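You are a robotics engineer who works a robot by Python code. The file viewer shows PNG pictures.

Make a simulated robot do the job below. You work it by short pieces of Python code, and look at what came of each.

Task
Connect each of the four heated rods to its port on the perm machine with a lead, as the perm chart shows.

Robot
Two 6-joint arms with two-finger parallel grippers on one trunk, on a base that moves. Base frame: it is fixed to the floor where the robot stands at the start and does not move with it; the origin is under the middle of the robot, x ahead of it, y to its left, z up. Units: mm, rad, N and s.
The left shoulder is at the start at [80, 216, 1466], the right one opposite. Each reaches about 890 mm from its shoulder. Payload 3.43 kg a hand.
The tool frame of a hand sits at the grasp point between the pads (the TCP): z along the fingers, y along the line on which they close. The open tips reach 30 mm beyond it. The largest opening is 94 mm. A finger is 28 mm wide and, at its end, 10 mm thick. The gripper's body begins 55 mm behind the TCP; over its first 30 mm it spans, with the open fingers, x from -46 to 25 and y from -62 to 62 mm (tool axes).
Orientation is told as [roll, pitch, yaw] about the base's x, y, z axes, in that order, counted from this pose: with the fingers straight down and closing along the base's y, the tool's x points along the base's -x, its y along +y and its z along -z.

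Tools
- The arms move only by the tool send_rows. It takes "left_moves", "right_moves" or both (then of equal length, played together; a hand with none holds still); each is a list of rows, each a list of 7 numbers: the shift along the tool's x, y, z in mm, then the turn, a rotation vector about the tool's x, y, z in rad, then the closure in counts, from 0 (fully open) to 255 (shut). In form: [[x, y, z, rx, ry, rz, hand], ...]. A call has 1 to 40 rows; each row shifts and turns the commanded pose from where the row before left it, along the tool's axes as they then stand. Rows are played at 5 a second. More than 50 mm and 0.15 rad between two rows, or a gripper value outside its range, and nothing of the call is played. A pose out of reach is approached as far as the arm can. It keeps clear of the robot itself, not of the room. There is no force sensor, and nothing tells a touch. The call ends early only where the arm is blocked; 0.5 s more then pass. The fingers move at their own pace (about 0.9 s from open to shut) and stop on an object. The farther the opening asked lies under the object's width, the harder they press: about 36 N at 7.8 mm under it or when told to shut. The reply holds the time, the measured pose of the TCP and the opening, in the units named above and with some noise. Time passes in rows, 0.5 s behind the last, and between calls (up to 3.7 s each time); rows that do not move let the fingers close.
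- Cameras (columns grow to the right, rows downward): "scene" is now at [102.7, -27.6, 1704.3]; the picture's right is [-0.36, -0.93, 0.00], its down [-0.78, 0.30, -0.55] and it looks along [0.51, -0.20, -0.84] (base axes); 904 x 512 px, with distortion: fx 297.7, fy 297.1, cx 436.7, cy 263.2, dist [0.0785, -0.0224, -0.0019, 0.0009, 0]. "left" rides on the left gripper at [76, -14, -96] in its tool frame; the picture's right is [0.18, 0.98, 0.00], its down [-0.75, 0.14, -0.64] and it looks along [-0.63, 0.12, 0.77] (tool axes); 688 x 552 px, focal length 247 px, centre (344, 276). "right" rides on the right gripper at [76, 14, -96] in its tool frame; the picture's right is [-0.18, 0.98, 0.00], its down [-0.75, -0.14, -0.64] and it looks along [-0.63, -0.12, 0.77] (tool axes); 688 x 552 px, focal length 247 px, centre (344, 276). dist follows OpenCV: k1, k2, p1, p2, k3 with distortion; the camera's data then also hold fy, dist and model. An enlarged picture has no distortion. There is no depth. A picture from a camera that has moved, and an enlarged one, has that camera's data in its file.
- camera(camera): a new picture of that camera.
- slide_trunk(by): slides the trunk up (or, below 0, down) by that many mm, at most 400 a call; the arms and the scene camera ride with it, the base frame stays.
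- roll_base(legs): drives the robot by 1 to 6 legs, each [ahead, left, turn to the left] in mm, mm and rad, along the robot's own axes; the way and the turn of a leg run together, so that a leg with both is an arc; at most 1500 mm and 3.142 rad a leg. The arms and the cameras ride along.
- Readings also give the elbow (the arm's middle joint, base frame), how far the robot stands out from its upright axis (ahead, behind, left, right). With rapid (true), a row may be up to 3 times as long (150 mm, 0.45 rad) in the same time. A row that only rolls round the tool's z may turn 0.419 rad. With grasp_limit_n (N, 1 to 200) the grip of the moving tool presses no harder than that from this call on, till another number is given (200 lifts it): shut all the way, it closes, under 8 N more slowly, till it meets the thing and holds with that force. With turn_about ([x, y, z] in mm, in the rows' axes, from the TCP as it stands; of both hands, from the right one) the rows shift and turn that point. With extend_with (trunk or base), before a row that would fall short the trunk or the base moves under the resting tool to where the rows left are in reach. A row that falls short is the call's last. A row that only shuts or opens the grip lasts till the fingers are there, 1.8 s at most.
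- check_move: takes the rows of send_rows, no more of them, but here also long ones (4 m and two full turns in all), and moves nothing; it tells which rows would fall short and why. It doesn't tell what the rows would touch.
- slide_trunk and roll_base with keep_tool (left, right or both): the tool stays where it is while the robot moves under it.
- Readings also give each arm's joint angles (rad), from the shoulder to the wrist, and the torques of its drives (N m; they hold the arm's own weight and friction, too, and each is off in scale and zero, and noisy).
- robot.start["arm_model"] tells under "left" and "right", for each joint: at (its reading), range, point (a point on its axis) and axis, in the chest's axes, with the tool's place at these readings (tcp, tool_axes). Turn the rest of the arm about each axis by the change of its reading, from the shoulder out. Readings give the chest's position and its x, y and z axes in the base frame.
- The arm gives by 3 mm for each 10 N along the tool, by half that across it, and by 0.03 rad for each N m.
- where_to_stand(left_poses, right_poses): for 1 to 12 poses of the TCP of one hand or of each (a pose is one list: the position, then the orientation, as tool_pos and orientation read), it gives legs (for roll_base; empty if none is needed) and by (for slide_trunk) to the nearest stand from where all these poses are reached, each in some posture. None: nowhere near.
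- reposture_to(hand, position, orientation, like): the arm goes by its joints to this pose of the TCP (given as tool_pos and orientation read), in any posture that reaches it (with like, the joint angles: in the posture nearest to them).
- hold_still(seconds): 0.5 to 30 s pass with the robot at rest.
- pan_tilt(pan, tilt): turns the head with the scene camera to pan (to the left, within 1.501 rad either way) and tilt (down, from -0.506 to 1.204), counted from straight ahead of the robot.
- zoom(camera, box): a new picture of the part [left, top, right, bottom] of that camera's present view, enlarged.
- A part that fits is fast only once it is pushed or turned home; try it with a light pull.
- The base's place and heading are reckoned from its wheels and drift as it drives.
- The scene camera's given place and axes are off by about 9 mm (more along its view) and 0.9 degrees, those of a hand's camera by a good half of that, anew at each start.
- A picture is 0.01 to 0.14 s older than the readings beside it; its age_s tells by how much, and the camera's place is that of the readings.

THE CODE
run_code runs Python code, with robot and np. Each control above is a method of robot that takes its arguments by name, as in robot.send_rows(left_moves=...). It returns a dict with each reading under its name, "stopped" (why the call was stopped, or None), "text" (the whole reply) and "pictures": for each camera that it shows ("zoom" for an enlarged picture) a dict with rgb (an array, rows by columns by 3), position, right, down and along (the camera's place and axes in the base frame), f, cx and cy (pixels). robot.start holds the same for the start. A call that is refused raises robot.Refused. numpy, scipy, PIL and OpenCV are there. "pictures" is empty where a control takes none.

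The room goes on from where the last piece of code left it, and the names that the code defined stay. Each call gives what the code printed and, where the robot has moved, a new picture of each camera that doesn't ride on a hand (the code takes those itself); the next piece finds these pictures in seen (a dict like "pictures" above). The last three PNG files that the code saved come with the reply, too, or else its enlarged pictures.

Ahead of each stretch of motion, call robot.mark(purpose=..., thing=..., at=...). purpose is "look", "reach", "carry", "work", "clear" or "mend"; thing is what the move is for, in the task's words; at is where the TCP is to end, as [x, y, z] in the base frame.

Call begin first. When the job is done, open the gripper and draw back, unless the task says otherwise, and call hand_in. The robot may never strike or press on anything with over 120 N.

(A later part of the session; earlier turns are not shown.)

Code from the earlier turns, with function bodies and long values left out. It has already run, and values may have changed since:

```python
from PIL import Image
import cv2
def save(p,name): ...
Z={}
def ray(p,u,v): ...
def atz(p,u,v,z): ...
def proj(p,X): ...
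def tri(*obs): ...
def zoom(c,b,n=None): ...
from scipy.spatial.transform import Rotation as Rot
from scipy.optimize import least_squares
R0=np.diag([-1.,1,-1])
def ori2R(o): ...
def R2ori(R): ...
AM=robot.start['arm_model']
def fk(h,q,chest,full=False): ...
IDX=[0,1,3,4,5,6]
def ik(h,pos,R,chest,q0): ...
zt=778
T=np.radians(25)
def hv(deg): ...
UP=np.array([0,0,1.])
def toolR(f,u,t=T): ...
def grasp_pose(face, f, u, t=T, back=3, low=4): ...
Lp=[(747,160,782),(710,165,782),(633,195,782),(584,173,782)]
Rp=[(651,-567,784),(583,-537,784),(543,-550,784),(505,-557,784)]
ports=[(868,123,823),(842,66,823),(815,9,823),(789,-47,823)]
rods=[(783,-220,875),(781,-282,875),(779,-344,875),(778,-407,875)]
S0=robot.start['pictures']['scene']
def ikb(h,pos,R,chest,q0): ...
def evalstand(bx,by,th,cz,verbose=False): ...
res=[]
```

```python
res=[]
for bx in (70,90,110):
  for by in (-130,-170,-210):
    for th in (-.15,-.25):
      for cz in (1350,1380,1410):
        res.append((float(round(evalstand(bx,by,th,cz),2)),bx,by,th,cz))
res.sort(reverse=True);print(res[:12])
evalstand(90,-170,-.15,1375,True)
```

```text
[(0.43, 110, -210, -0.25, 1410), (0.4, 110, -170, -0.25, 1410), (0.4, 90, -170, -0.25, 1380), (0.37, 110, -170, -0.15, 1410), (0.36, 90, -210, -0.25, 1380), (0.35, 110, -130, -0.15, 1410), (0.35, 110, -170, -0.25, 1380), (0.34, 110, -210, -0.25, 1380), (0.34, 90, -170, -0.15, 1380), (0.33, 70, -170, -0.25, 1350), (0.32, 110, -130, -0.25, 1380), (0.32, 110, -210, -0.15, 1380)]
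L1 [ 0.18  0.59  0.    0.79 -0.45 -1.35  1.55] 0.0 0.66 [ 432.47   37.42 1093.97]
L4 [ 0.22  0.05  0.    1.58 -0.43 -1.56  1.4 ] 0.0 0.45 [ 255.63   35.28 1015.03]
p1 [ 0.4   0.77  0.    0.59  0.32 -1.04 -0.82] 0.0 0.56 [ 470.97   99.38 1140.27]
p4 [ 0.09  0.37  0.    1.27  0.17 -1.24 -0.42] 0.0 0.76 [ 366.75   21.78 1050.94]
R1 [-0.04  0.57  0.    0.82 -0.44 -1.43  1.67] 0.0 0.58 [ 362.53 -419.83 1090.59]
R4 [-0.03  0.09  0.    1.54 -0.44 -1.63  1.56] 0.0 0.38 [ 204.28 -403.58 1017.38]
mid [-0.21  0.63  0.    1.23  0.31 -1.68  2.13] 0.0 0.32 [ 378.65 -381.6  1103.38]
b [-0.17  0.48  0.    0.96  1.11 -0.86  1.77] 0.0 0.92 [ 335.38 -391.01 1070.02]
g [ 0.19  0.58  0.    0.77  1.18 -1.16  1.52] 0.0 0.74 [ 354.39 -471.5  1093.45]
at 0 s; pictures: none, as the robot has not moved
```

```python
print(evalstand(105,-180,-.2,1395))
robot.mark(purpose='reach',thing='the leads on the trolley',at=[815,210,1040])
r=robot.roll_base(legs=[[122,-169,-0.2]]);print(r['text'])
r=robot.slide_trunk(by=-70);print(r['text']);ST=r
```

```text
0.37642978251343967
time: 2.4
left_tool_pos: [817.9, 205.3, 1112.2]
left_orientation: [0.002, 0.001, -0.203]
left_grip_width: 94.1
left_joint angles: [0.517, 0.888, 0.0, 0.962, 0.0, -1.85, -0.517]
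left_joint torques: [3.08, 22.82, -1.97, 7.91, -0.18, -0.24, 0.12]
left_elbow: [516.6, 111.4, 1269.0]
right_tool_pos: [334.6, -884.4, 998.2]
right_orientation: [0.001, 0.001, -0.202]
right_grip_width: 93.9
right_joint angles: [0.983, 0.471, 0.0, 1.36, 0.0, -1.831, -0.983]
right_joint torques: [-0.88, 16.23, 0.15, 6.03, -0.01, -0.2, 0.02]
right_elbow: [215.2, -590.1, 1160.5]
trunk travel left (down, up): [-797.0, 43.0]
robot x, y, heading: [103.9, -175.0, -0.205]
stands out: [673.0, 403.0, 582.0, 707.0]
chest position: [106.7, -181.8, 1465.6]
chest axes: [[0.9796, -0.201, -0.0014], [0.201, 0.9796, 0.0017], [0.001, -0.002, 1.0]]
head pan, tilt: [-0.363, 0.99]
time: 3.8
left_tool_pos: [817.1, 207.2, 1042.5]
left_orientation: [0.001, -0.001, -0.203]
left_grip_width: 94.1
left_joint angles: [0.517, 0.888, 0.0, 0.963, 0.0, -1.852, -0.517]
left_joint torques: [2.37, 22.61, -2.15, 7.37, -0.09, -0.09, 0.16]
left_elbow: [517.3, 109.8, 1195.4]
right_tool_pos: [335.2, -880.3, 931.0]
right_orientation: [-0.001, -0.001, -0.202]
right_grip_width: 93.9
right_joint angles: [0.983, 0.471, 0.0, 1.363, 0.0, -1.834, -0.983]
right_joint torques: [-0.98, 15.99, 0.31, 5.64, -0.03, -0.07, 0.1]
right_elbow: [213.1, -588.8, 1090.4]
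trunk travel left (down, up): [-727.0, 113.0]
robot x, y, heading: [103.8, -174.7, -0.205]
stands out: [671.0, 403.0, 584.0, 705.0]
chest position: [106.5, -179.3, 1394.6]
chest axes: [[0.9797, -0.2006, -0.0004], [0.2006, 0.9797, 0.0001], [0.0004, -0.0002, 1.0]]
head pan, tilt: [-0.363, 0.99]
at 4 s; pictures: scene
```

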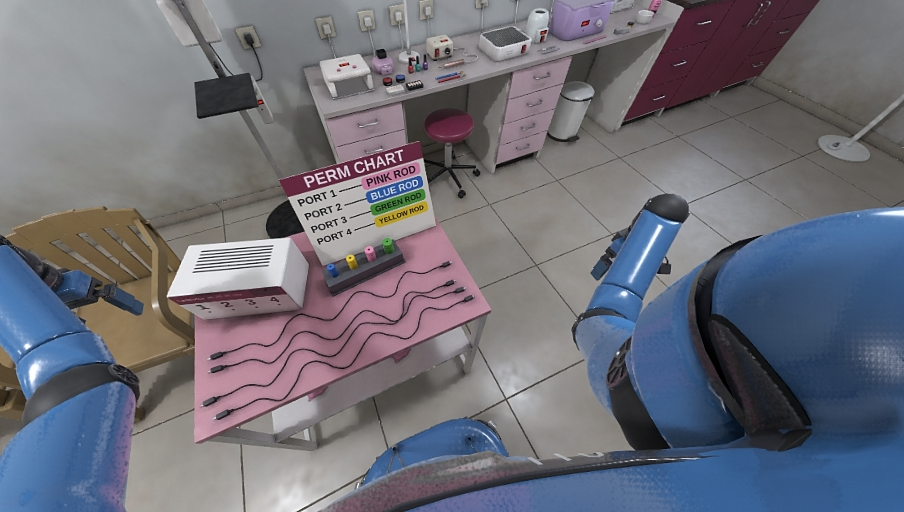

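```python
def cam(c,n=None):
    p=robot.camera(camera=c)['pictures'][c]
    if n: Z[n]=p
    return p
a=cam('left','l_1');b=cam('right','r_1');Image.fromarray(np.hstack([a['rgb'],b['rgb']])).save('hands.png')
for p in (a,b,seen['scene']): print({k:v for k,v in p.items() if k!='rgb'})
save(zoom('scene',[160,210,500,450],'s1all'),'all.png')
```

```text
{'position': array([ 738.7,  208.8, 1139.4]), 'right': array([0.02, 1.  , 0.  ]), 'down': array([ 0.77, -0.01,  0.64]), 'along': array([ 0.64, -0.01, -0.77]), 'f': 246.9, 'cx': 344.0, 'cy': 276.0, 'age_s': 0.03}
{'position': array([ 261.1, -851.5, 1028.9]), 'right': array([ 0.38,  0.93, -0.  ]), 'down': array([ 0.71, -0.29,  0.64]), 'along': array([ 0.59, -0.24, -0.77]), 'f': 246.9, 'cx': 344.0, 'cy': 276.0, 'age_s': 0.02}
{'position': array([ 200.7, -226.2, 1633.4]), 'right': array([-0.54, -0.84,  0.  ]), 'down': array([-0.71,  0.45, -0.55]), 'along': array([ 0.46, -0.29, -0.84]), 'f': 297.7, 'cx': 436.7, 'cy': 263.2, 'fy': 297.1, 'dist': array([ 0.08, -0.02, -0.  ,  0.  ,  0.  ]), 'model': 'radial', 'age_s': 0.041}
at 4 s; pictures: hands.png, all.png
```

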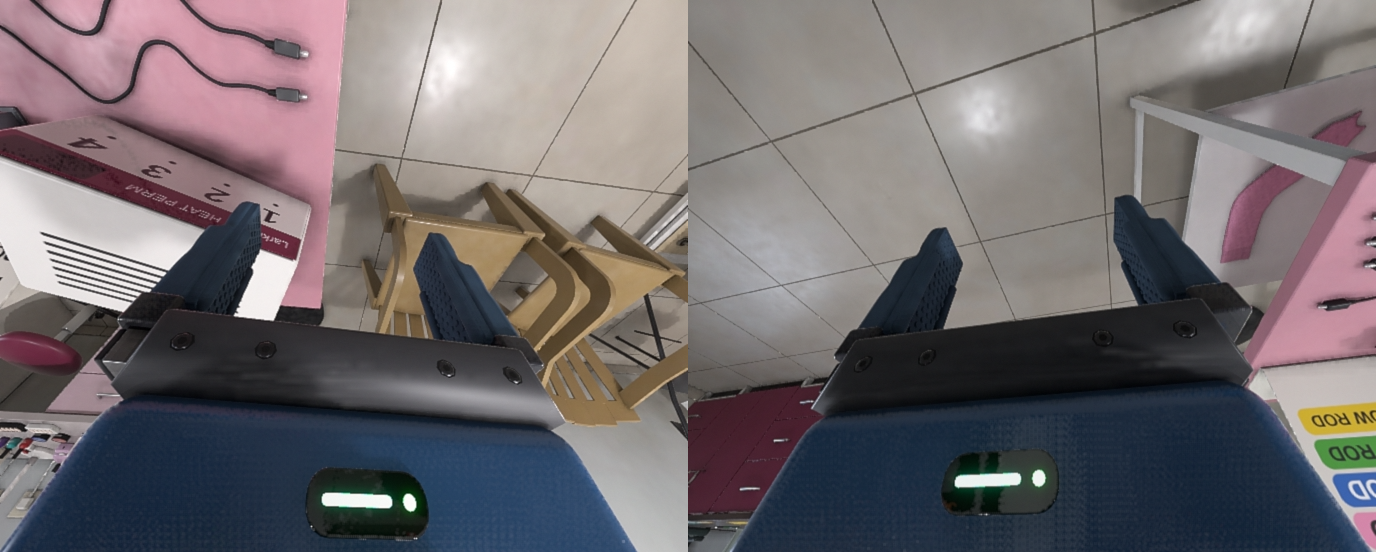

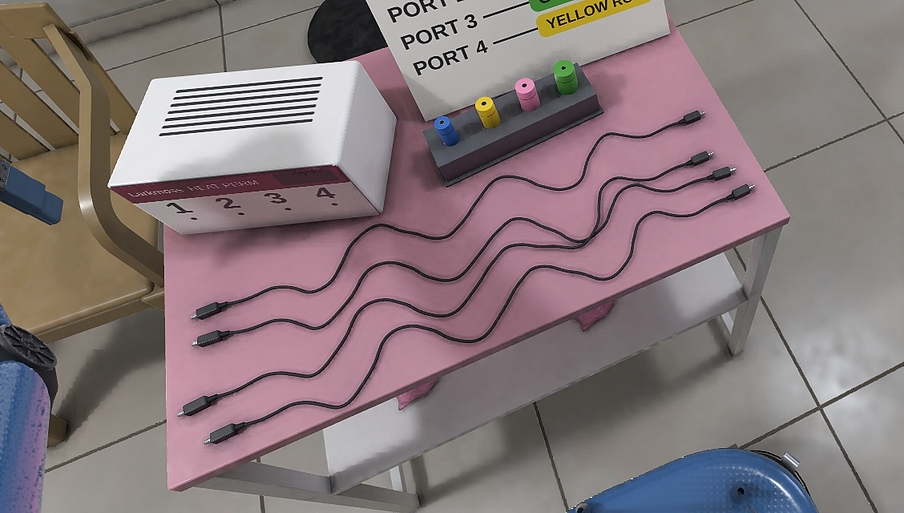

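```python
def grid(ps,name,cols=2):
    ims=[p['rgb'] if isinstance(p,dict) else p for p in ps]
    H=max(i.shape[0] for i in ims);W=max(i.shape[1] for i in ims)
    rows=(len(ims)+cols-1)//cols;out=np.zeros((H*rows,W*cols,3),np.uint8)
    for k,i in enumerate(ims): out[k//cols*H:k//cols*H+i.shape[0],k%cols*W:k%cols*W+i.shape[1]]=i
    Image.fromarray(out).save(name)
grid([zoom('left',[255,25,330,115],'l1p'),zoom('left',[90,110,200,195],'l1m43'),zoom('left',[200,160,320,260],'l1m21'),zoom('right',[598,200,688,320],'r1p')],'a.png')
grid([zoom('scene',[165,270,315,335],'s1m'),zoom('scene',[315,230,415,295],'s1r')],'b.png',1)
grid([zoom('scene',[185,345,285,450],'s1L'),zoom('scene',[420,255,500,320],'s1R')],'c.png',1)
```

```text
at 4 s; pictures: a.png, b.png, c.png
```

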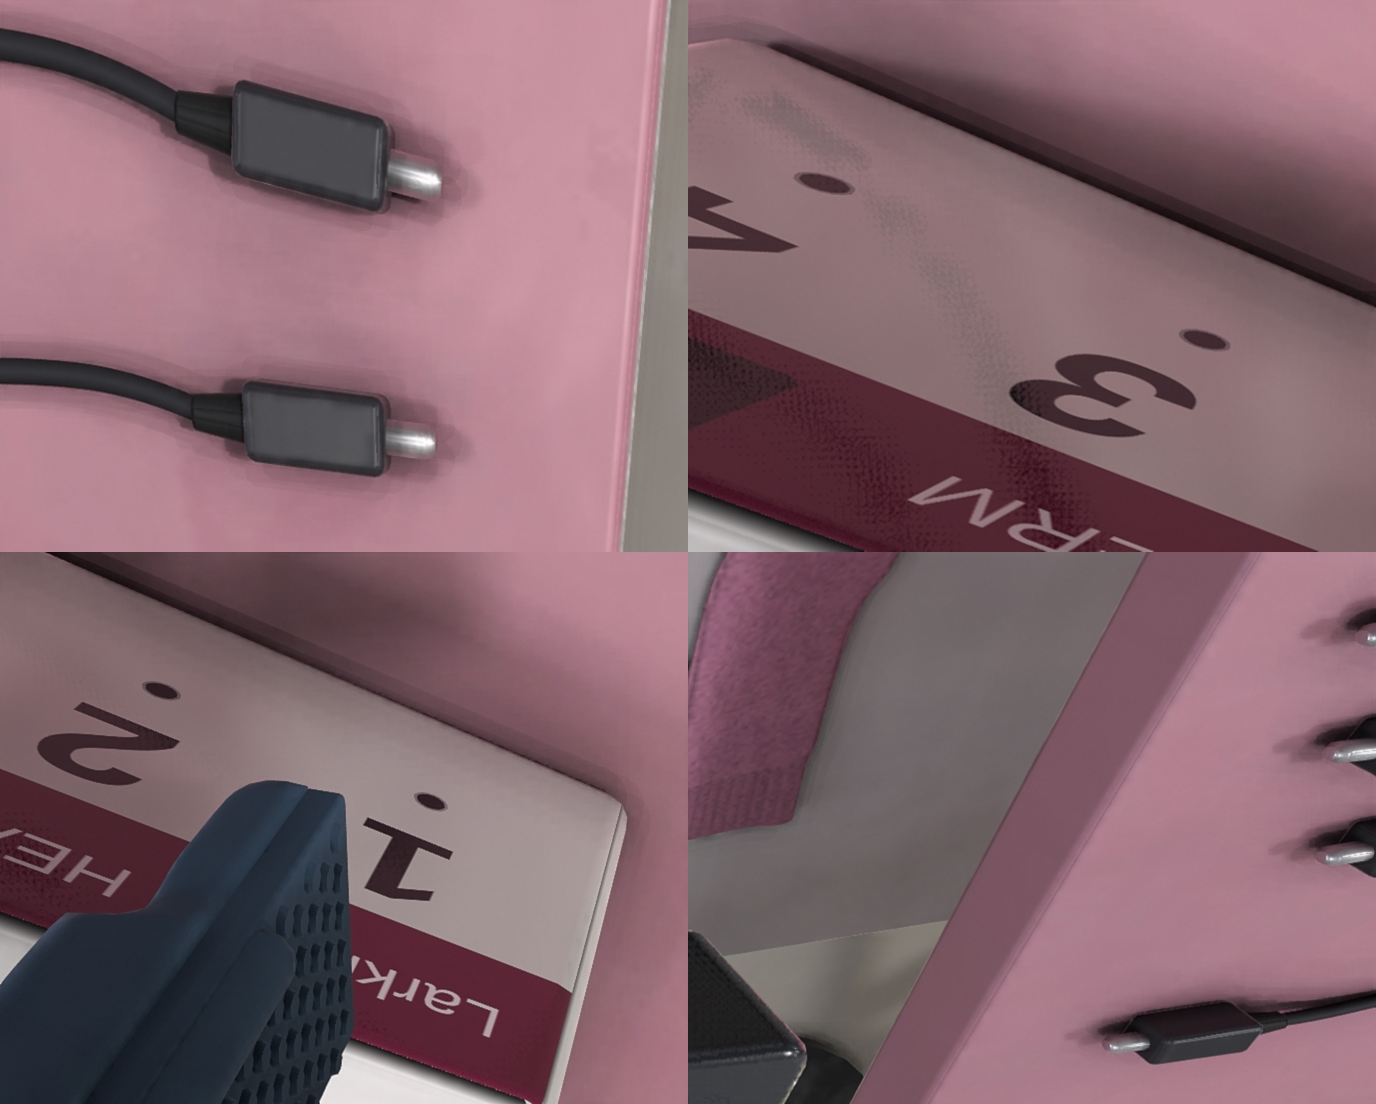

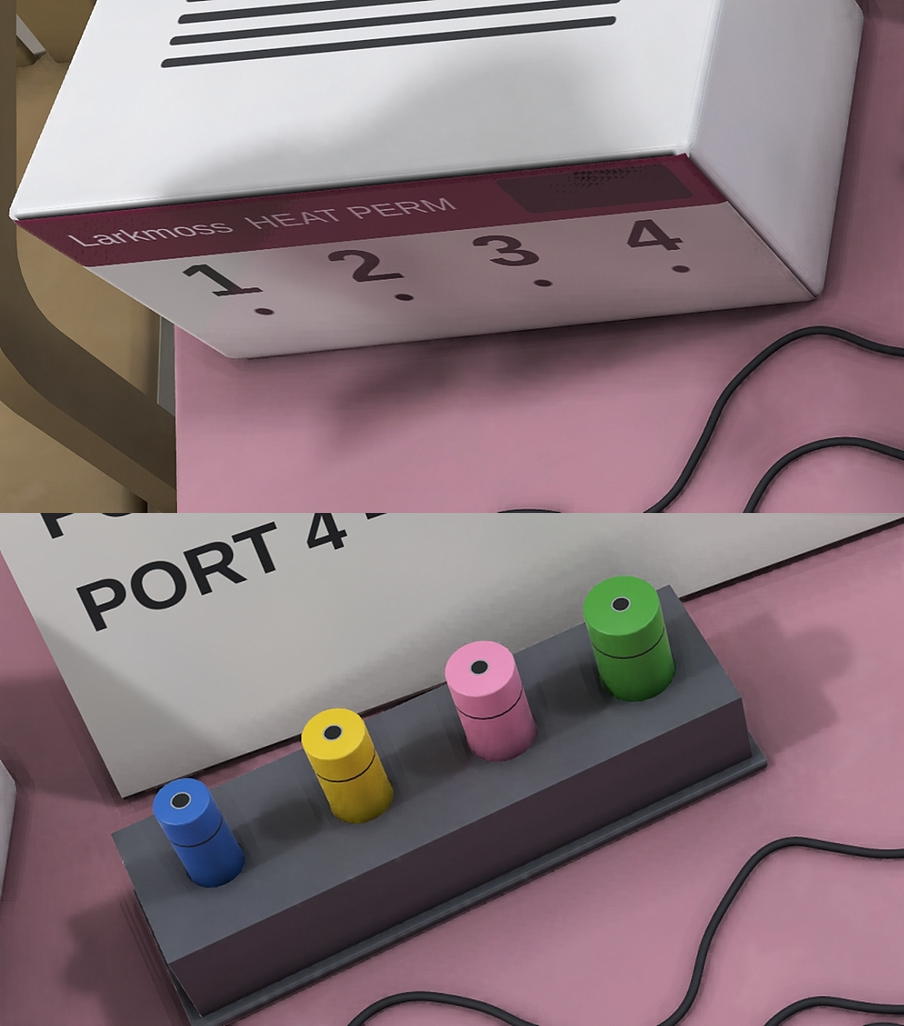

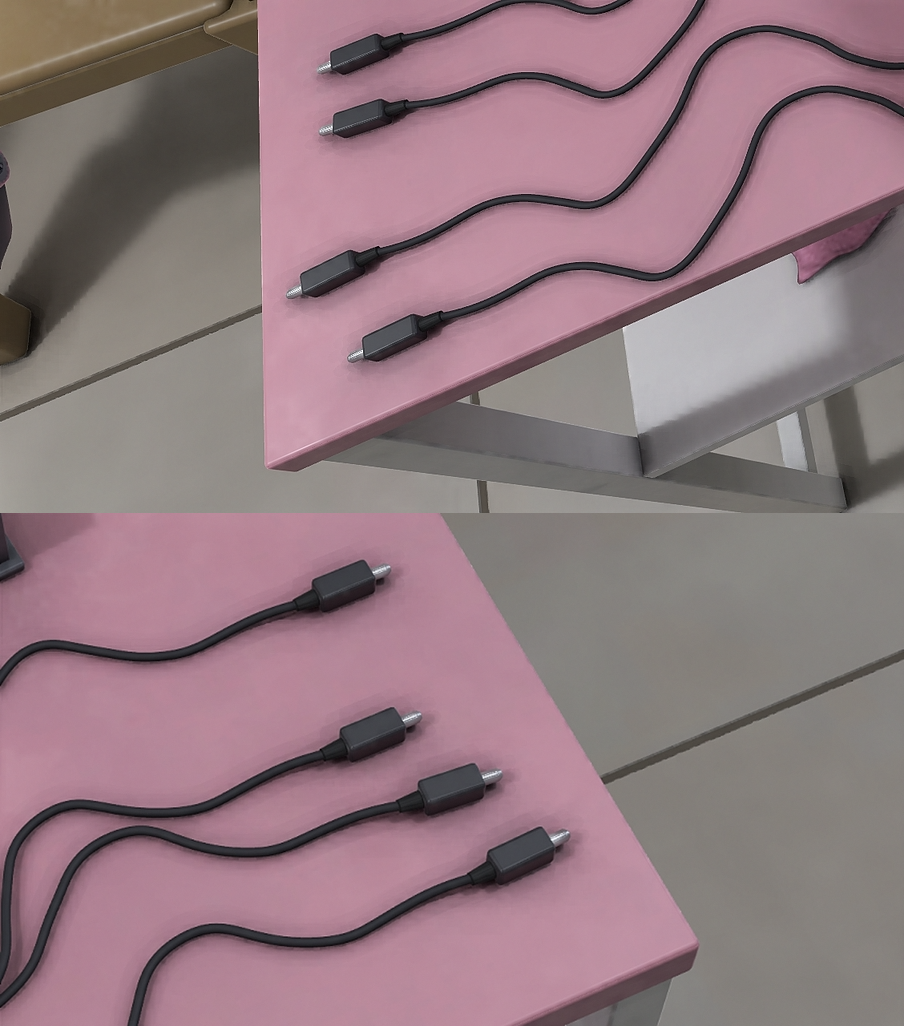

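```python
def camname(p):
    return 'scene' if p['rgb'].shape[1]==904 else None
def nomcam(h):
    s=1 if h=='left' else -1; y=np.radians(10.6)*s; t=np.radians(39.97)
    right=np.array([np.sin(y),np.cos(y),0]);fw=np.array([-np.cos(y),np.sin(y),0])
    along=np.sin(t)*fw+np.cos(t)*UP;down=np.cos(t)*fw-np.sin(t)*UP
    return np.array([76,-14*s,-96.]),np.column_stack([right,down,along])
NC={h:nomcam(h) for h in('left','right')}
def Rof(p):
    M=np.column_stack([p['right'],p['down'],p['along']]);U,_,V=np.linalg.svd(M);return U@V
def tool_of(p,h):
    R=Rof(p)@NC[h][1].T;return p['position']-R@NC[h][0],R
META={}  # picture -> (camera, shot, stand)
def meta(names,c,shot,stand=1):
    for n in names.split(): META[n]=(c,shot,stand)
meta('all mach rods lp rp mid cross legs','scene','s0',0);meta('hl1 hl2 lf1 lf2 hlp4 hlp3','left','l0',0);meta('hr1 rf1 rf2','right','r0',0)
meta('l1p l1m43 l1m21 l_1','left','l1');meta('r1p r_1','right','r1');meta('s1m s1r s1L s1R s1all','scene','s1')
def blob(n,u,v,r=14,show=False):
    g=Z[n]['rgb'].astype(float).max(2);u0,v0=int(u),int(v)
    x0,y0=max(u0-r,0),max(v0-r,0);w=g[y0:v0+r+1,x0:u0+r+1];lo=g[v0-1:v0+2,u0-1:u0+2].mean();hi=np.percentile(w,70)
    m=(w<(lo+hi)/2).astype(np.uint8);k,lab=cv2.connectedComponents(m);l=lab[v0-y0,u0-x0]
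    yy,xx=np.nonzero(lab==l);return xx.mean()+x0+.5,yy.mean()+y0+.5
OBS=[]
def ob(n,pt,u,v,s=1.5,bl=0):
    if bl: u2,v2=blob(n,u,v,bl);assert abs(u2-u)<4+bl/5 and abs(v2-v)<4+bl/5,(n,pt,u2,v2);u,v=u2,v2;s=0.5
    OBS.append((n,pt,u,v,s))
for i,uv in enumerate([(279,353),(374.5,359),(469.5,365.5),(566,372)]): ob('mach','P%d'%(i+1),*uv,bl=10)
for i,uv in enumerate([(321,250),(193,196),(53,135)]): ob('hl2','P%d'%(i+1),*uv,bl=16)
for i,uv in enumerate([(264,311),(404,297),(543,283),(681,269)]): ob('s1m','P%d'%(i+1),*uv,bl=14)
ob('l1m43','P4',825-688,183,bl=36);ob('l1m43','P3',1204-688,340,bl=32);ob('l1m21','P2',161,691-552,bl=24);ob('l1m21','P1',431,802-552,bl=22)
for n,uv in dict(green=(615.5,135.5),pink=(501,166.5),yellow=(384.5,197.5),blue=(264.5,229.5)).items(): ob('rods',n,*uv,bl=11)
for n,uv in dict(green=(620,604-513),pink=(479,667-513),yellow=(332,733-513),blue=(180,801-513)).items(): ob('s1r',n,*uv,bl=13)
ob('hr1','blue',537,481,1);ob('hr1','yellow',454,487,1)
for n,pt,u,v in [('lp','L4',260,432),('lp','L3',195,354),('lp','L2',234,191),('lp','L1',234,124),
 ('hlp4','L4',543,311),('hlp3','L3',1196-688,300),('hl1','L2',375,449),('hl1','L1',387,515),('l1p','L2',440,183),('l1p','L1',435,442),
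 ('s1L','L1',318,69),('s1L','L2',320,133),('s1L','L3',288,295),('s1L','L4',348,359),
 ('rp','R1',532,95),('rp','R2',549,230),('rp','R3',622,293),('rp','R4',681,356),
 ('s1R','R1',390,568-513),('s1R','R2',421,715-513),('s1R','R3',501,773-513),('s1R','R4',569,834-513),
 ('r1p','R1',1108-688,1045-552),('r1p','R2',1323-688,854-552),('r1p','R3',1339-688,752-552),
 ('rf2','R4',860-688,944-552),('rf2','R3',885-688,1059-552),('hr1','R2',108,276),
 ('s1L','cFL',266,466),('legs','cFL',51,267),('hl1','cFL',398,89),('rp','cFR',792,474),('s1R','cFR',698,942-513),('rf2','cFR',772-688,706-552)]: ob(n,pt,u,v,2)
FOBS=[('left','lf1',(1,-1),405,87,94.1),('left','lf1',(-1,-1),416,350,94.1),('left','lf2',(1,1),248,105,94.1),('left','lf2',(-1,1),147,335,94.1),
('right','rf1',(1,-1),363,74,93.9),('right','rf1',(-1,-1),468,299,93.9),('right','rf2',(1,1),233,75,93.9),('right','rf2',(-1,1),224,345,93.9)]
BA={}
def campose(n,B=None,c=None):
    B=B or BA
    if isinstance(n,dict): p=n;shot=None;stand=1
    else: p=Z[n];c,shot,stand=META[n]
    R=Rof(p);o=np.array(p['position'],float)
    if shot is not None and 'shot_'+shot in B:
        s=B['shot_'+shot];o=o+s[:3];R=Rot.from_rotvec(s[3:]/1000).as_matrix()@R
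    k=B['cam_'+c];o=o+R@k[:3];R=R@Rot.from_rotvec(k[3:]/1000).as_matrix()
    if stand==0:
        s=B['stand0'];Rs=Rot.from_euler('z',s[2]/1000).as_matrix();o=Rs@o+[s[0],s[1],0];R=Rs@R
    return o,R
def cp(n,c=None):
    p=dict(n if isinstance(n,dict) else Z[n]);o,R=campose(n,c=c);p.update(position=o,right=R[:,0],down=R[:,1],along=R[:,2]);return p
def camtool(h,B=None):
    B=B or BA;k=B['cam_'+h];o,R=NC[h];return o+R@k[:3],R@Rot.from_rotvec(k[3:]/1000).as_matrix()
def run_ba(verbose=True):
    B={}
    for c in('left','right','scene'):B['cam_'+c]=BA.get('cam_'+c,np.zeros(6))
    B['stand0']=BA.get('stand0',np.zeros(3));B['fing']=BA.get('fing',np.array([13.5,30,0.]))
    for n,pt,u,v,s in OBS:
        k='shot_'+META[n][1];B[k]=BA.get(k,np.zeros(6))
        if pt not in B: B[pt]=BA[pt] if pt in BA else tri(*[(Z[o[0]],o[2],o[3]) for o in OBS if o[1]==pt])[0]
    keys=list(B);sz=np.cumsum([0]+[len(B[k]) for k in keys])
    un=lambda x:{k:x[sz[i]:sz[i+1]] for i,k in enumerate(keys)}
    def f(x,det=False):
        b=un(x);res=[];C={}
        for n,pt,u,v,s in OBS:
            sh=META[n][1]
            if sh not in C:C[sh]=campose(n,b)
            o,R=C[sh];d=R.T@(b[pt]-o);p=Z[n]
            res+=[(p['cx']+p['f']*d[0]/d[2]-u)/s,(p['cy']+p['f']*d[1]/d[2]-v)/s]
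        for h,n,(sx,sy),u,v,w in FOBS:
            o,R=camtool(h,b);g=b['fing'];d=R.T@(np.array([sx*g[0],sy*(w/2+g[2]),g[1]])-o);p=Z[n]
            res+=[(p['cx']+p['f']*d[0]/d[2]-u)/3,(p['cy']+p['f']*d[1]/d[2]-v)/3]
        if det:return np.array(res).reshape(-1,2)
        for k in keys:
            if k.startswith('shot_'):res+=list(b[k]/[.7,.7,.7,1,1,1])
        res+=list(b['cam_left']/[3,3,3,6,6,6])+list(b['cam_right']/[3,3,3,6,6,6])+list(b['cam_scene']/[6,6,9,10,10,10])+list(b['stand0']/[6,6,8])
        res+=list((b['fing']-[13.5,30,0])/[1,.5,.5])
        for grp,s in((['P1','P2','P3','P4'],.1),(['blue','yellow','pink','green'],.2),(['L1','L2','L3','L4','R1','R2','R3','R4'],.6),(['cFL','cFR'],1)):
            z=np.array([b[k][2] for k in grp]);res+=list((z-z.mean())/s)
        for grp in(['P1','P2','P3','P4'],['blue','yellow','pink','green']):
            res+=list((b[grp[0]]-2*b[grp[1]]+b[grp[2]])/.15)+list((b[grp[1]]-2*b[grp[2]]+b[grp[3]])/.15)
        return np.array(res)
    s=least_squares(f,np.concatenate([B[k] for k in keys]),loss='soft_l1',f_scale=2)
    BA.update(un(s.x));sd=un(np.sqrt(np.diag(np.linalg.inv(s.jac.T@s.jac))))
    if verbose:
        for k in keys:
            if verbose>1 or not k.startswith('shot_'): print(k,BA[k],'+-',sd[k])
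    d=f(s.x,True);print('rms',np.sqrt((d**2).mean()),[(o[0],o[1],e) for o,e in zip(OBS+FOBS,d) if np.abs(e).max()>2.5])
run_ba(2)
print(tool_of(Z['l_1'],'left')[0],tool_of(Z['r_1'],'right')[0])
```

```text
cam_left [  1.41   0.82   1.94   9.52 -10.23   4.66] +- [0.46 0.64 1.37 3.59 2.73 1.49]
cam_right [ 0.52  2.55  1.73 -1.93 -0.29 -0.15] +- [0.58 0.72 1.37 4.06 3.4  1.85]
cam_scene [-0.16 -7.23 10.93  4.9  -5.89 10.55] +- [2.85 3.92 2.12 3.88 2.56 1.5 ]
stand0 [ 1.39  0.67 -4.06] +- [1.08 1.28 1.43]
fing [13.66 29.98  0.32] +- [0.17 0.49 0.43]
shot_s0 [ 0.19  0.19 -0.02  0.16 -0.17  0.22] +- [0.67 0.67 0.66 0.86 0.86 0.9 ]
P1 [871.27 116.69 830.48] +- [1.37 0.86 1.79]
P2 [843.75  61.32 830.47] +- [1.33 0.86 1.79]
P3 [816.22   5.96 830.46] +- [1.31 0.88 1.79]
P4 [788.71 -49.43 830.46] +- [1.31 0.93 1.79]
shot_l0 [ 0.03 -0.45  0.26 -0.64  0.06  0.04] +- [0.65 0.69 0.68 1.01 0.97 0.92]
shot_s1 [-0.14 -0.2   0.02 -0.07  0.1  -0.26] +- [0.67 0.67 0.65 0.85 0.87 0.9 ]
shot_l1 [-0.14  0.56 -0.06  0.59  0.03 -0.34] +- [0.65 0.71 0.64 1.   0.98 0.94]
green [ 790.82 -408.28  876.09] +- [1.55 1.27 2.1 ]
pink [ 793.5  -346.39  876.09] +- [1.53 1.18 2.1 ]
yellow [ 796.19 -284.52  876.08] +- [1.52 1.1  2.09]
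blue [ 798.89 -222.63  876.07] +- [1.52 1.05 2.1 ]
shot_r0 [-0.21  0.25 -0.05  0.25  0.11  0.27] +- [0.67 0.68 0.66 0.98 0.96 0.97]
L4 [597.53 182.08 787.  ] +- [1.31 1.03 1.79]
L3 [646.23 202.98 786.82] +- [1.32 0.97 1.79]
L2 [724.02 171.85 787.14] +- [1.34 0.9  1.79]
L1 [760.31 166.29 787.42] +- [1.35 0.91 1.81]
R1 [ 660.44 -573.4   787.16] +- [1.6  1.25 1.82]
R2 [ 592.84 -542.76  786.93] +- [1.45 1.29 1.79]
R3 [ 552.49 -554.23  787.74] +- [1.39 1.25 1.76]
R4 [ 515.5  -560.78  787.25] +- [1.41 1.26 1.81]
shot_r1 [ 0.27 -0.33 -0.14 -0.23 -0.05 -0.32] +- [0.68 0.69 0.65 0.98 0.96 0.99]
cFL [571.58 230.48 778.01] +- [1.46 1.16 2.  ]
cFR [ 453.11 -578.11  778.  ] +- [1.42 1.26 2.09]
rms 0.31614919783617423 []
[ 815.86  207.38 1043.31] [ 332.71 -880.56  932.91]
at 4 s; pictures: none, as the robot has not moved
```

```python
from PIL import ImageDraw
PD=dict(L=28.,W=15.,H=12.,pin=10.,d=6.)
def plug_lines(face,f,u,D=None):
    D=D or PD;s=np.cross(u,f);P=lambda a,b,c:face+a*f+b*s+c*u;L,W,H=D['L'],D['W']/2,D['H']/2;out=[]
    for a in(0,-L):out.append([P(a,W,H),P(a,-W,H),P(a,-W,-H),P(a,W,-H),P(a,W,H)])
    for b in(W,-W):
        for c in(H,-H):out.append([P(0,b,c),P(-L,b,c)])
    th=np.linspace(0,2*np.pi,17)
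    for a,rr in((0,D['d']/2),(D['pin']-2,D['d']/2),(D['pin'],D['d']/2-1)):out.append([P(a,rr*np.cos(t),rr*np.sin(t)) for t in th])
    out.append([P(-L,0,0),P(-L-10,0,0)])
    return out
def draw(p,lines,col=(0,255,0),img=None):
    im=Image.fromarray(p['rgb'] if img is None else img);d=ImageDraw.Draw(im)
    for l in lines:d.line([tuple(proj(p,X)-.5) for X in l],fill=col,width=1)
    return np.array(im)
p=cp('l1p')
print([atz(p,*uv,793) for uv in[(244,381),(246,461),(387,395),(384,477)]],[atz(p,*uv,787) for uv in[(192,412),(410,423),(410,458),(436,442)]])
print([atz(p,*uv,793) for uv in[(235,79),(232,173),(389,120),(386,216)]],[atz(p,*uv,787) for uv in[(176,113)]])
HD={}
for k,(n,uv) in dict(L1=('l1p',(192,412)),L2=('l1p',(176,113)),L3=('s1L',(380,252)),L4=('s1L',(442,316)),R1=('s1R',(297,603-513)),R2=('s1R',(324,754-513)),R3=('s1R',(399,805-513)),R4=('s1R',(472,878-513))).items():
    d=BA[k]-atz(cp(n),*uv,BA[k][2]);HD[k]=np.degrees(np.arctan2(d[1],d[0]));print(k,HD[k],np.linalg.norm(d))
def pl(k):f=hv(HD[k]);return plug_lines(BA[k]-PD['pin']*f,f,UP)
grid([draw(cp('l1p'),pl('L1')+pl('L2')),draw(cp('hlp4'),pl('L4')),draw(cp('hlp3'),pl('L3')),draw(cp('r1p'),pl('R1')+pl('R2'))],'a.png')
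```

```text
[array([750.13, 133.56, 793.  ]), array([761.93, 131.55, 793.  ]), array([752.82, 159.23, 793.  ]), array([765.03, 156.94, 793.  ])] [array([754.61, 121.59, 787.  ]), array([757.32, 162.05, 787.  ]), array([762.64, 161.35, 787.  ]), array([760.32, 166.57, 787.  ])]
[array([710.72, 140.  , 793.  ]), array([722.16, 137.14, 793.  ]), array([716.32, 164.71, 793.  ]), array([728.33, 162.51, 793.  ])] [array([714.08, 127.92, 787.  ])]
L1 82.70188958458466 44.959818649299216
L2 77.25246810969941 45.01043073627851
L3 84.09913798099589 45.58890804312275
L4 82.51483656747546 45.37059492786741
R1 -98.7154870260453 43.95158441209041
R2 -98.7052116358144 44.222203705233554
R3 -103.77355898111996 44.35654756740921
R4 -96.7253477684823 44.04604746734079
at 4 s; pictures: a.png
```

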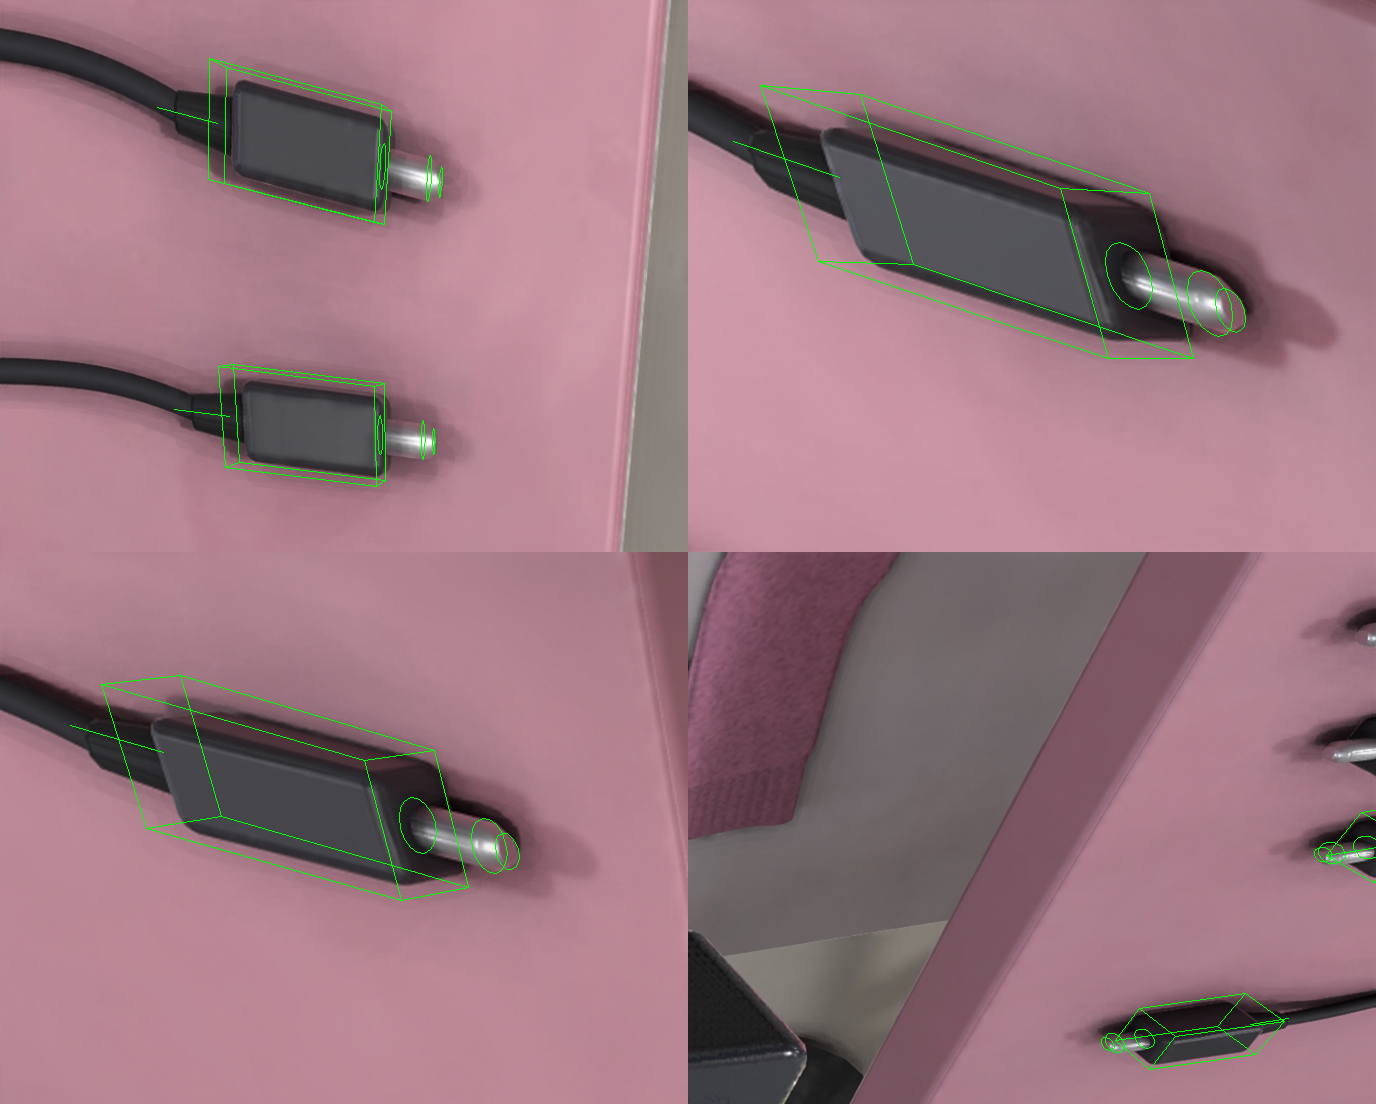

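```python
from scipy.interpolate import CubicSpline,PchipInterpolator
from scipy.spatial.transform import RotationSpline,Slerp
PD.update(L=26.,W=12.8,H=11.,pin=9.5,d=5.5)
GR={'left':0,'right':0};CMD={}
def meas(h,r=None):
    r=r or ST;return np.array(r[h+'_tool_pos']),ori2R(r[h+'_orientation'])
def fkm(h,r=None):
    r=r or ST;Rc=np.array(r['chest axes']).T;p,R=fk(h,r[h+'_joint angles'],np.zeros(3));return Rc@p+r['chest position'],Rc@R
for h,n in(('left','l_1'),('right','r_1')):
    a=meas(h);b=tool_of(Z[n],h);CMD[h]=((a[0]+b[0])/2,b[1]);print(a[0],b[0],fkm(h)[0])
def cnt(w):return int(round(255*(1-w/94.)))
def sample(h,W,n,ease=True):
    P=np.array([CMD[h][0]]+[w[0] for w in W]);Rs=Rot.from_matrix([CMD[h][1]]+[w[1] for w in W])
    d=[max(np.linalg.norm(P[i+1]-P[i])/45,(Rs[i].inv()*Rs[i+1]).magnitude()/.14,1e-3)**.8 for i in range(len(W))]
    t=np.r_[0,np.cumsum(d)];t/=t[-1];s=np.arange(n+1)/n
    if ease and n>2:
        v=np.minimum(1,np.minimum(np.arange(n)+.7,n-np.arange(n)-.5)/min(3,n/2));s=np.r_[0,np.cumsum(v)]/v.sum();s=np.clip(s,0,1)
    if len(W)==1:return P[0]+np.outer(s,P[1]-P[0]),Slerp(t,Rs)(s).as_matrix(),s
    return PchipInterpolator(t,P)(s),RotationSpline(t,Rs)(s).as_matrix(),s
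def mkrows(h,W,n,g,ease=True):
    P,R,s=sample(h,W,n,ease);rows=[]
    for i in range(n):
        gi=GR[h] if g is None else (g(s[i+1]) if callable(g) else g)
        rows.append([float(x) for x in np.r_[R[i].T@(P[i+1]-P[i]),Rot.from_matrix(R[i].T@R[i+1]).as_rotvec()]]+[int(gi)])
    return rows,P,R
def plan(left=None,right=None,gl=None,gr=None,vmax=42,wmax=.135,n=1,ease=True):
    H={h:(W,g) for h,W,g in(('left',left,gl),('right',right,gr)) if W is not None}
    while True:
        out={h:mkrows(h,W,n,g,ease) for h,(W,g) in H.items()}
        if all(np.linalg.norm(np.array(o[0])[:,:3],axis=1).max()<=vmax and np.linalg.norm(np.array(o[0])[:,3:6],axis=1).max()<=wmax for o in out.values()):return out
        n+=1
def check(pn,show=False):
    Rc=np.array(ST['chest axes']).T;c=np.array(ST['chest position'])
    for h,(rows,P,R) in pn.items():
        q=ST[h+'_joint angles'];ms=[];dq=0
        for p,r in zip(P,R):
            q2,e,m=ikb(h,Rc.T@(p-c),Rc.T@r,np.zeros(3),q);dq=max(dq,np.abs(q2-q).max());q=q2;ms.append(m-e/50)
            if show:print(h,p,q,round(e,1),round(m,2))
        print(h,len(rows),'rows, margin',round(min(ms),2),'max dq',round(dq,2),'min z',P[:,2].min().round(1))
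    print(robot.check_move(**{h+'_moves':o[0] for h,o in pn.items()})['text'])
LOG=[]
def go(pn,quiet=False,**kw):
    global ST
    r=robot.send_rows(**{h+'_moves':o[0] for h,o in pn.items()},**kw);ST=r;LOG.append(r)
    for h,(rows,P,R) in pn.items():
        CMD[h]=(P[-1],R[-1]);GR[h]=rows[-1][6];p,Rm=meas(h)
        print(h,'t',r['time'],'cmd',P[-1],'meas-cmd',p-P[-1],'rot mrad',1000*Rot.from_matrix(Rm@R[-1].T).as_rotvec(),'w',r[h+'_grip_width'],'tq',r[h+'_joint torques'])
    if r['stopped']:print('STOPPED',r['stopped'],r['text'])
    return r
def gp(k,lift=0,low=3.5):
    f=hv(HD[k]);p,R=grasp_pose(BA[k]-PD['pin']*f,f,UP,low=low);return p+lift*UP,R
def slerp(Ra,Rb,s):return Slerp([0,1],Rot.from_matrix([Ra,Rb]))(s).as_matrix()
a=gp('L1',45);b=gp('R1',45)
WL=[(np.array([765,150,965.]),slerp(CMD['left'][1],a[1],.55)),a]
WR=[(np.array([560,-640,950.]),slerp(CMD['right'][1],b[1],.65)),b]
pn=plan(WL,WR,lambda s:min(1,s*1.3)*cnt(28),lambda s:min(1,s*1.3)*cnt(28));check(pn,True)
```

```text
[ 817.1  207.2 1042.5] [ 815.86  207.38 1043.31] [ 816.93  208.06 1042.06]
[ 335.2 -880.3  931. ] [ 332.71 -880.56  932.91] [ 334.52 -882.38  930.39]
left [ 816.48  207.29 1042.91] [ 0.52  0.89  0.    0.97 -0.   -1.86 -0.51] 0.0 0.15
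left [ 814.26  205.03 1041.22] [ 0.51  0.87  0.    1.   -0.   -1.86 -0.49] 0.0 0.15
left [ 808.96  199.63 1036.89] [ 0.5   0.83  0.    1.07 -0.01 -1.87 -0.41] 0.0 0.14
left [ 800.86  191.37 1029.42] [ 0.49  0.77  0.    1.16 -0.03 -1.87 -0.3 ] 0.0 0.14
left [ 792.45  182.7  1020.31] [ 0.47  0.7   0.    1.24 -0.05 -1.86 -0.17] 0.0 0.14
left [ 784.8   174.64 1010.41] [ 0.45  0.65  0.    1.31 -0.07 -1.85 -0.05] 0.0 0.16
left [778.06 167.25 999.82] [ 0.43  0.6   0.    1.35 -0.1  -1.83  0.08] 0.0 0.18
left [772.4  160.61 988.61] [ 0.41  0.56  0.    1.38 -0.14 -1.8   0.21] 0.0 0.21
left [767.97 154.79 976.84] [ 0.39  0.53  0.    1.4  -0.17 -1.77  0.34] 0.0 0.24
left [764.93 149.86 964.61] [ 0.37  0.5   0.    1.4  -0.21 -1.73  0.48] 0.0 0.27
left [762.64 145.47 951.54] [ 0.35  0.48  0.    1.38 -0.24 -1.7   0.61] 0.0 0.31
left [760.55 141.35 937.32] [ 0.33  0.47  0.    1.36 -0.28 -1.66  0.75] 0.0 0.35
left [758.71 137.59 922.06] [ 0.31  0.46  0.    1.32 -0.31 -1.62  0.89] 0.0 0.38
left [757.22 134.3  905.87] [ 0.29  0.45  0.    1.27 -0.35 -1.58  1.04] 0.0 0.42
left [756.15 131.56 888.86] [ 0.28  0.46  0.    1.2  -0.38 -1.54  1.18] 0.0 0.46
left [755.63 129.79 874.13] [ 0.26  0.47  0.    1.14 -0.41 -1.51  1.31] 0.0 0.5
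left [755.51 128.96 865.08] [ 0.26  0.48  0.    1.09 -0.43 -1.49  1.39] 0.0 0.52
left [755.5  128.73 862.03] [ 0.25  0.48  0.    1.07 -0.43 -1.48  1.42] 0.0 0.53
left 17 rows, margin 0.14 max dq 0.15 min z 862.0
right [ 333.96 -880.43  931.95] [ 0.98  0.47  0.    1.38 -0.   -1.84 -0.98] 0.0 0.17
right [ 340.73 -872.99  933.34] [ 0.97  0.45  0.    1.41  0.   -1.85 -0.94] 0.0 0.16
right [ 357.   -855.16  936.42] [ 0.92  0.41  0.    1.48  0.   -1.86 -0.83] 0.0 0.15
right [ 382.29 -827.57  940.49] [ 0.85  0.36  0.    1.57 -0.   -1.87 -0.66] 0.0 0.14
right [ 409.61 -797.96  943.95] [ 0.76  0.31  0.    1.65 -0.02 -1.87 -0.47] 0.0 0.14
right [ 436.12 -769.43  946.45] [ 0.67  0.28  0.    1.7  -0.04 -1.86 -0.27] 0.0 0.15
right [ 461.82 -742.    948.14] [ 0.57  0.26  0.    1.74 -0.08 -1.84 -0.07] 0.0 0.17
right [ 486.74 -715.67  949.19] [ 0.48  0.25  0.    1.75 -0.12 -1.83  0.12] 0.0 0.18
right [ 510.87 -690.43  949.74] [ 0.38  0.25  0.    1.74 -0.16 -1.82  0.31] 0.0 0.19
right [ 534.23 -666.28  949.96] [ 0.29  0.26  0.    1.72 -0.21 -1.81  0.5 ] 0.0 0.2
right [ 556.82 -643.22  950.  ] [ 0.21  0.29  0.    1.68 -0.26 -1.81  0.67] 0.0 0.2
right [ 578.6  -621.26  946.65] [ 0.13  0.32  0.    1.62 -0.31 -1.79  0.85] 0.0 0.21
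right [ 599.51 -600.39  935.41] [ 0.06  0.35  0.    1.53 -0.34 -1.76  1.02] 0.0 0.24
right [ 619.58 -580.62  918.16] [ 0.    0.39  0.    1.4  -0.38 -1.72  1.2 ] 0.0 0.29
right [ 638.82 -561.94  896.89] [-0.05  0.45  0.    1.25 -0.4  -1.66  1.38] 0.0 0.35
right [ 654.24 -547.21  877.52] [-0.09  0.51  0.    1.08 -0.42 -1.59  1.54] 0.0 0.42
right [ 663.23 -538.73  865.69] [-0.11  0.55  0.    0.97 -0.43 -1.55  1.63] 0.0 0.46
right [ 666.18 -535.97  861.77] [-0.12  0.57  0.    0.93 -0.44 -1.53  1.67] 0.0 0.48
right 17 rows, margin 0.14 max dq 0.2 min z 861.8
every row is in reach
at 4 s; pictures: scene
```

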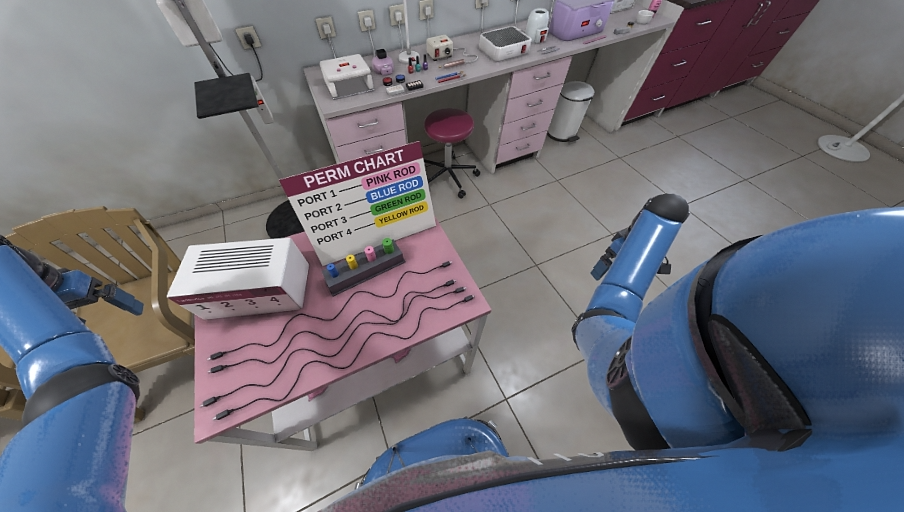

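```python
robot.mark(purpose='reach',thing='both plugs of the first lead',at=[float(x) for x in gp('L1')[0]])
go(pn)
a=cam('left','l_2');b=cam('right','r_2');grid([a,b],'hands.png')
for h,n in(('left','l_2'),('right','r_2')):print(meas(h)[0],tool_of(Z[n],h)[0],fkm(h)[0],1000*Rot.from_matrix(tool_of(Z[n],h)[1]@CMD[h][1].T).as_rotvec(),1000*Rot.from_matrix(fkm(h)[1]@CMD[h][1].T).as_rotvec())
```

```text
left t 8.4 cmd [755.5  128.73 862.03] meas-cmd [ 1.2   1.67 -1.53] rot mrad [ 2.01  2.48 -7.15] w 27.9 tq [2.27, 17.66, -1.95, 8.09, -0.48, -0.06, 0.11]
right t 8.4 cmd [ 666.18 -535.97  861.77] meas-cmd [-0.48 -1.13 -1.67] rot mrad [ 0.33 -0.05 -0.09] w 27.8 tq [-0.38, 17.6, 0.46, 6.48, -0.52, -0.22, 0.03]
[756.7 130.4 860.5] [755.84 130.32 861.17] [755.92 130.02 860.3 ] [ 1.44  1.42 -5.41] [ 2.23  3.1  -5.43]
[ 665.7 -537.1  860.1] [ 665.09 -535.17  861.16] [ 666.45 -536.66  860.82] [-0.03 -1.96  0.06] [-0.46 -1.44  1.73]
at 8 s; pictures: scene, hands.png
```

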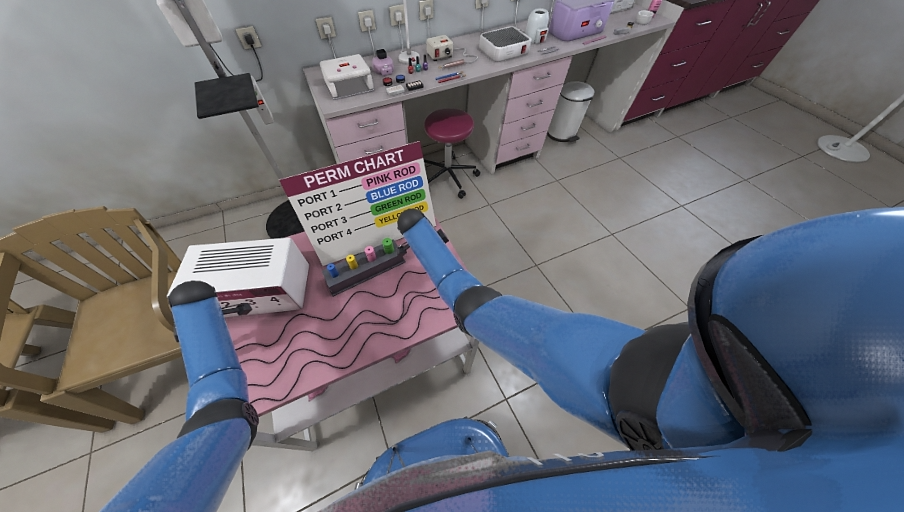

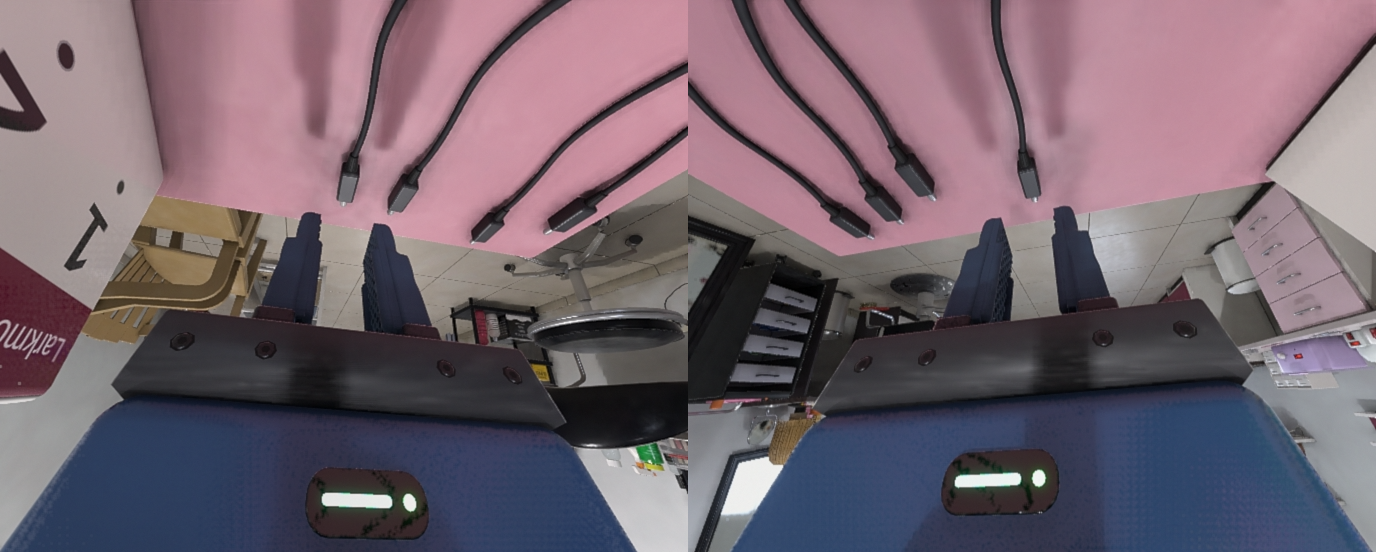

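```python
def zc(c,u,v,n,w=None):
    W,H=(904,512) if c=='scene' else (688,552);w=w or W/6;h=w*H/W
    u=np.clip(u,w/2,W-w/2);v=np.clip(v,h/2,H-h/2);return zoom(c,[u-w/2,v-h/2,u+w/2,v+h/2],n)
zc('left',368,185,'l2a');zc('left',350,240,'l2f');zc('left',520,225,'l2b');zc('left',66,56,'l2p2');zc('left',121,187,'l2p1')
zc('right',340,185,'r2a');zc('right',342,240,'r2f');zc('right',198,195,'r2b',125)
meta('l2a l2f l2b l2p2 l2p1 l_2','left','l2');meta('r2a r2f r2b r_2','right','r2')
allp=lambda s:sum([pl(s+str(i)) for i in range(1,5)],[])
grid([draw(cp('l2a'),allp('L')),draw(cp('l2b'),allp('L')),draw(cp('r2a'),allp('R')),draw(cp('r2b'),allp('R'))],'a.png')
grid([Z['l2f'],Z['r2f'],Z['l2p2'],Z['l2p1']],'b.png')
print(proj(cp('l2p2'),BA['P2']),proj(cp('l2p1'),BA['P1']))
```

```text
[319.6  255.52] [331.9  274.68]
at 8 s; pictures: a.png, b.png
```

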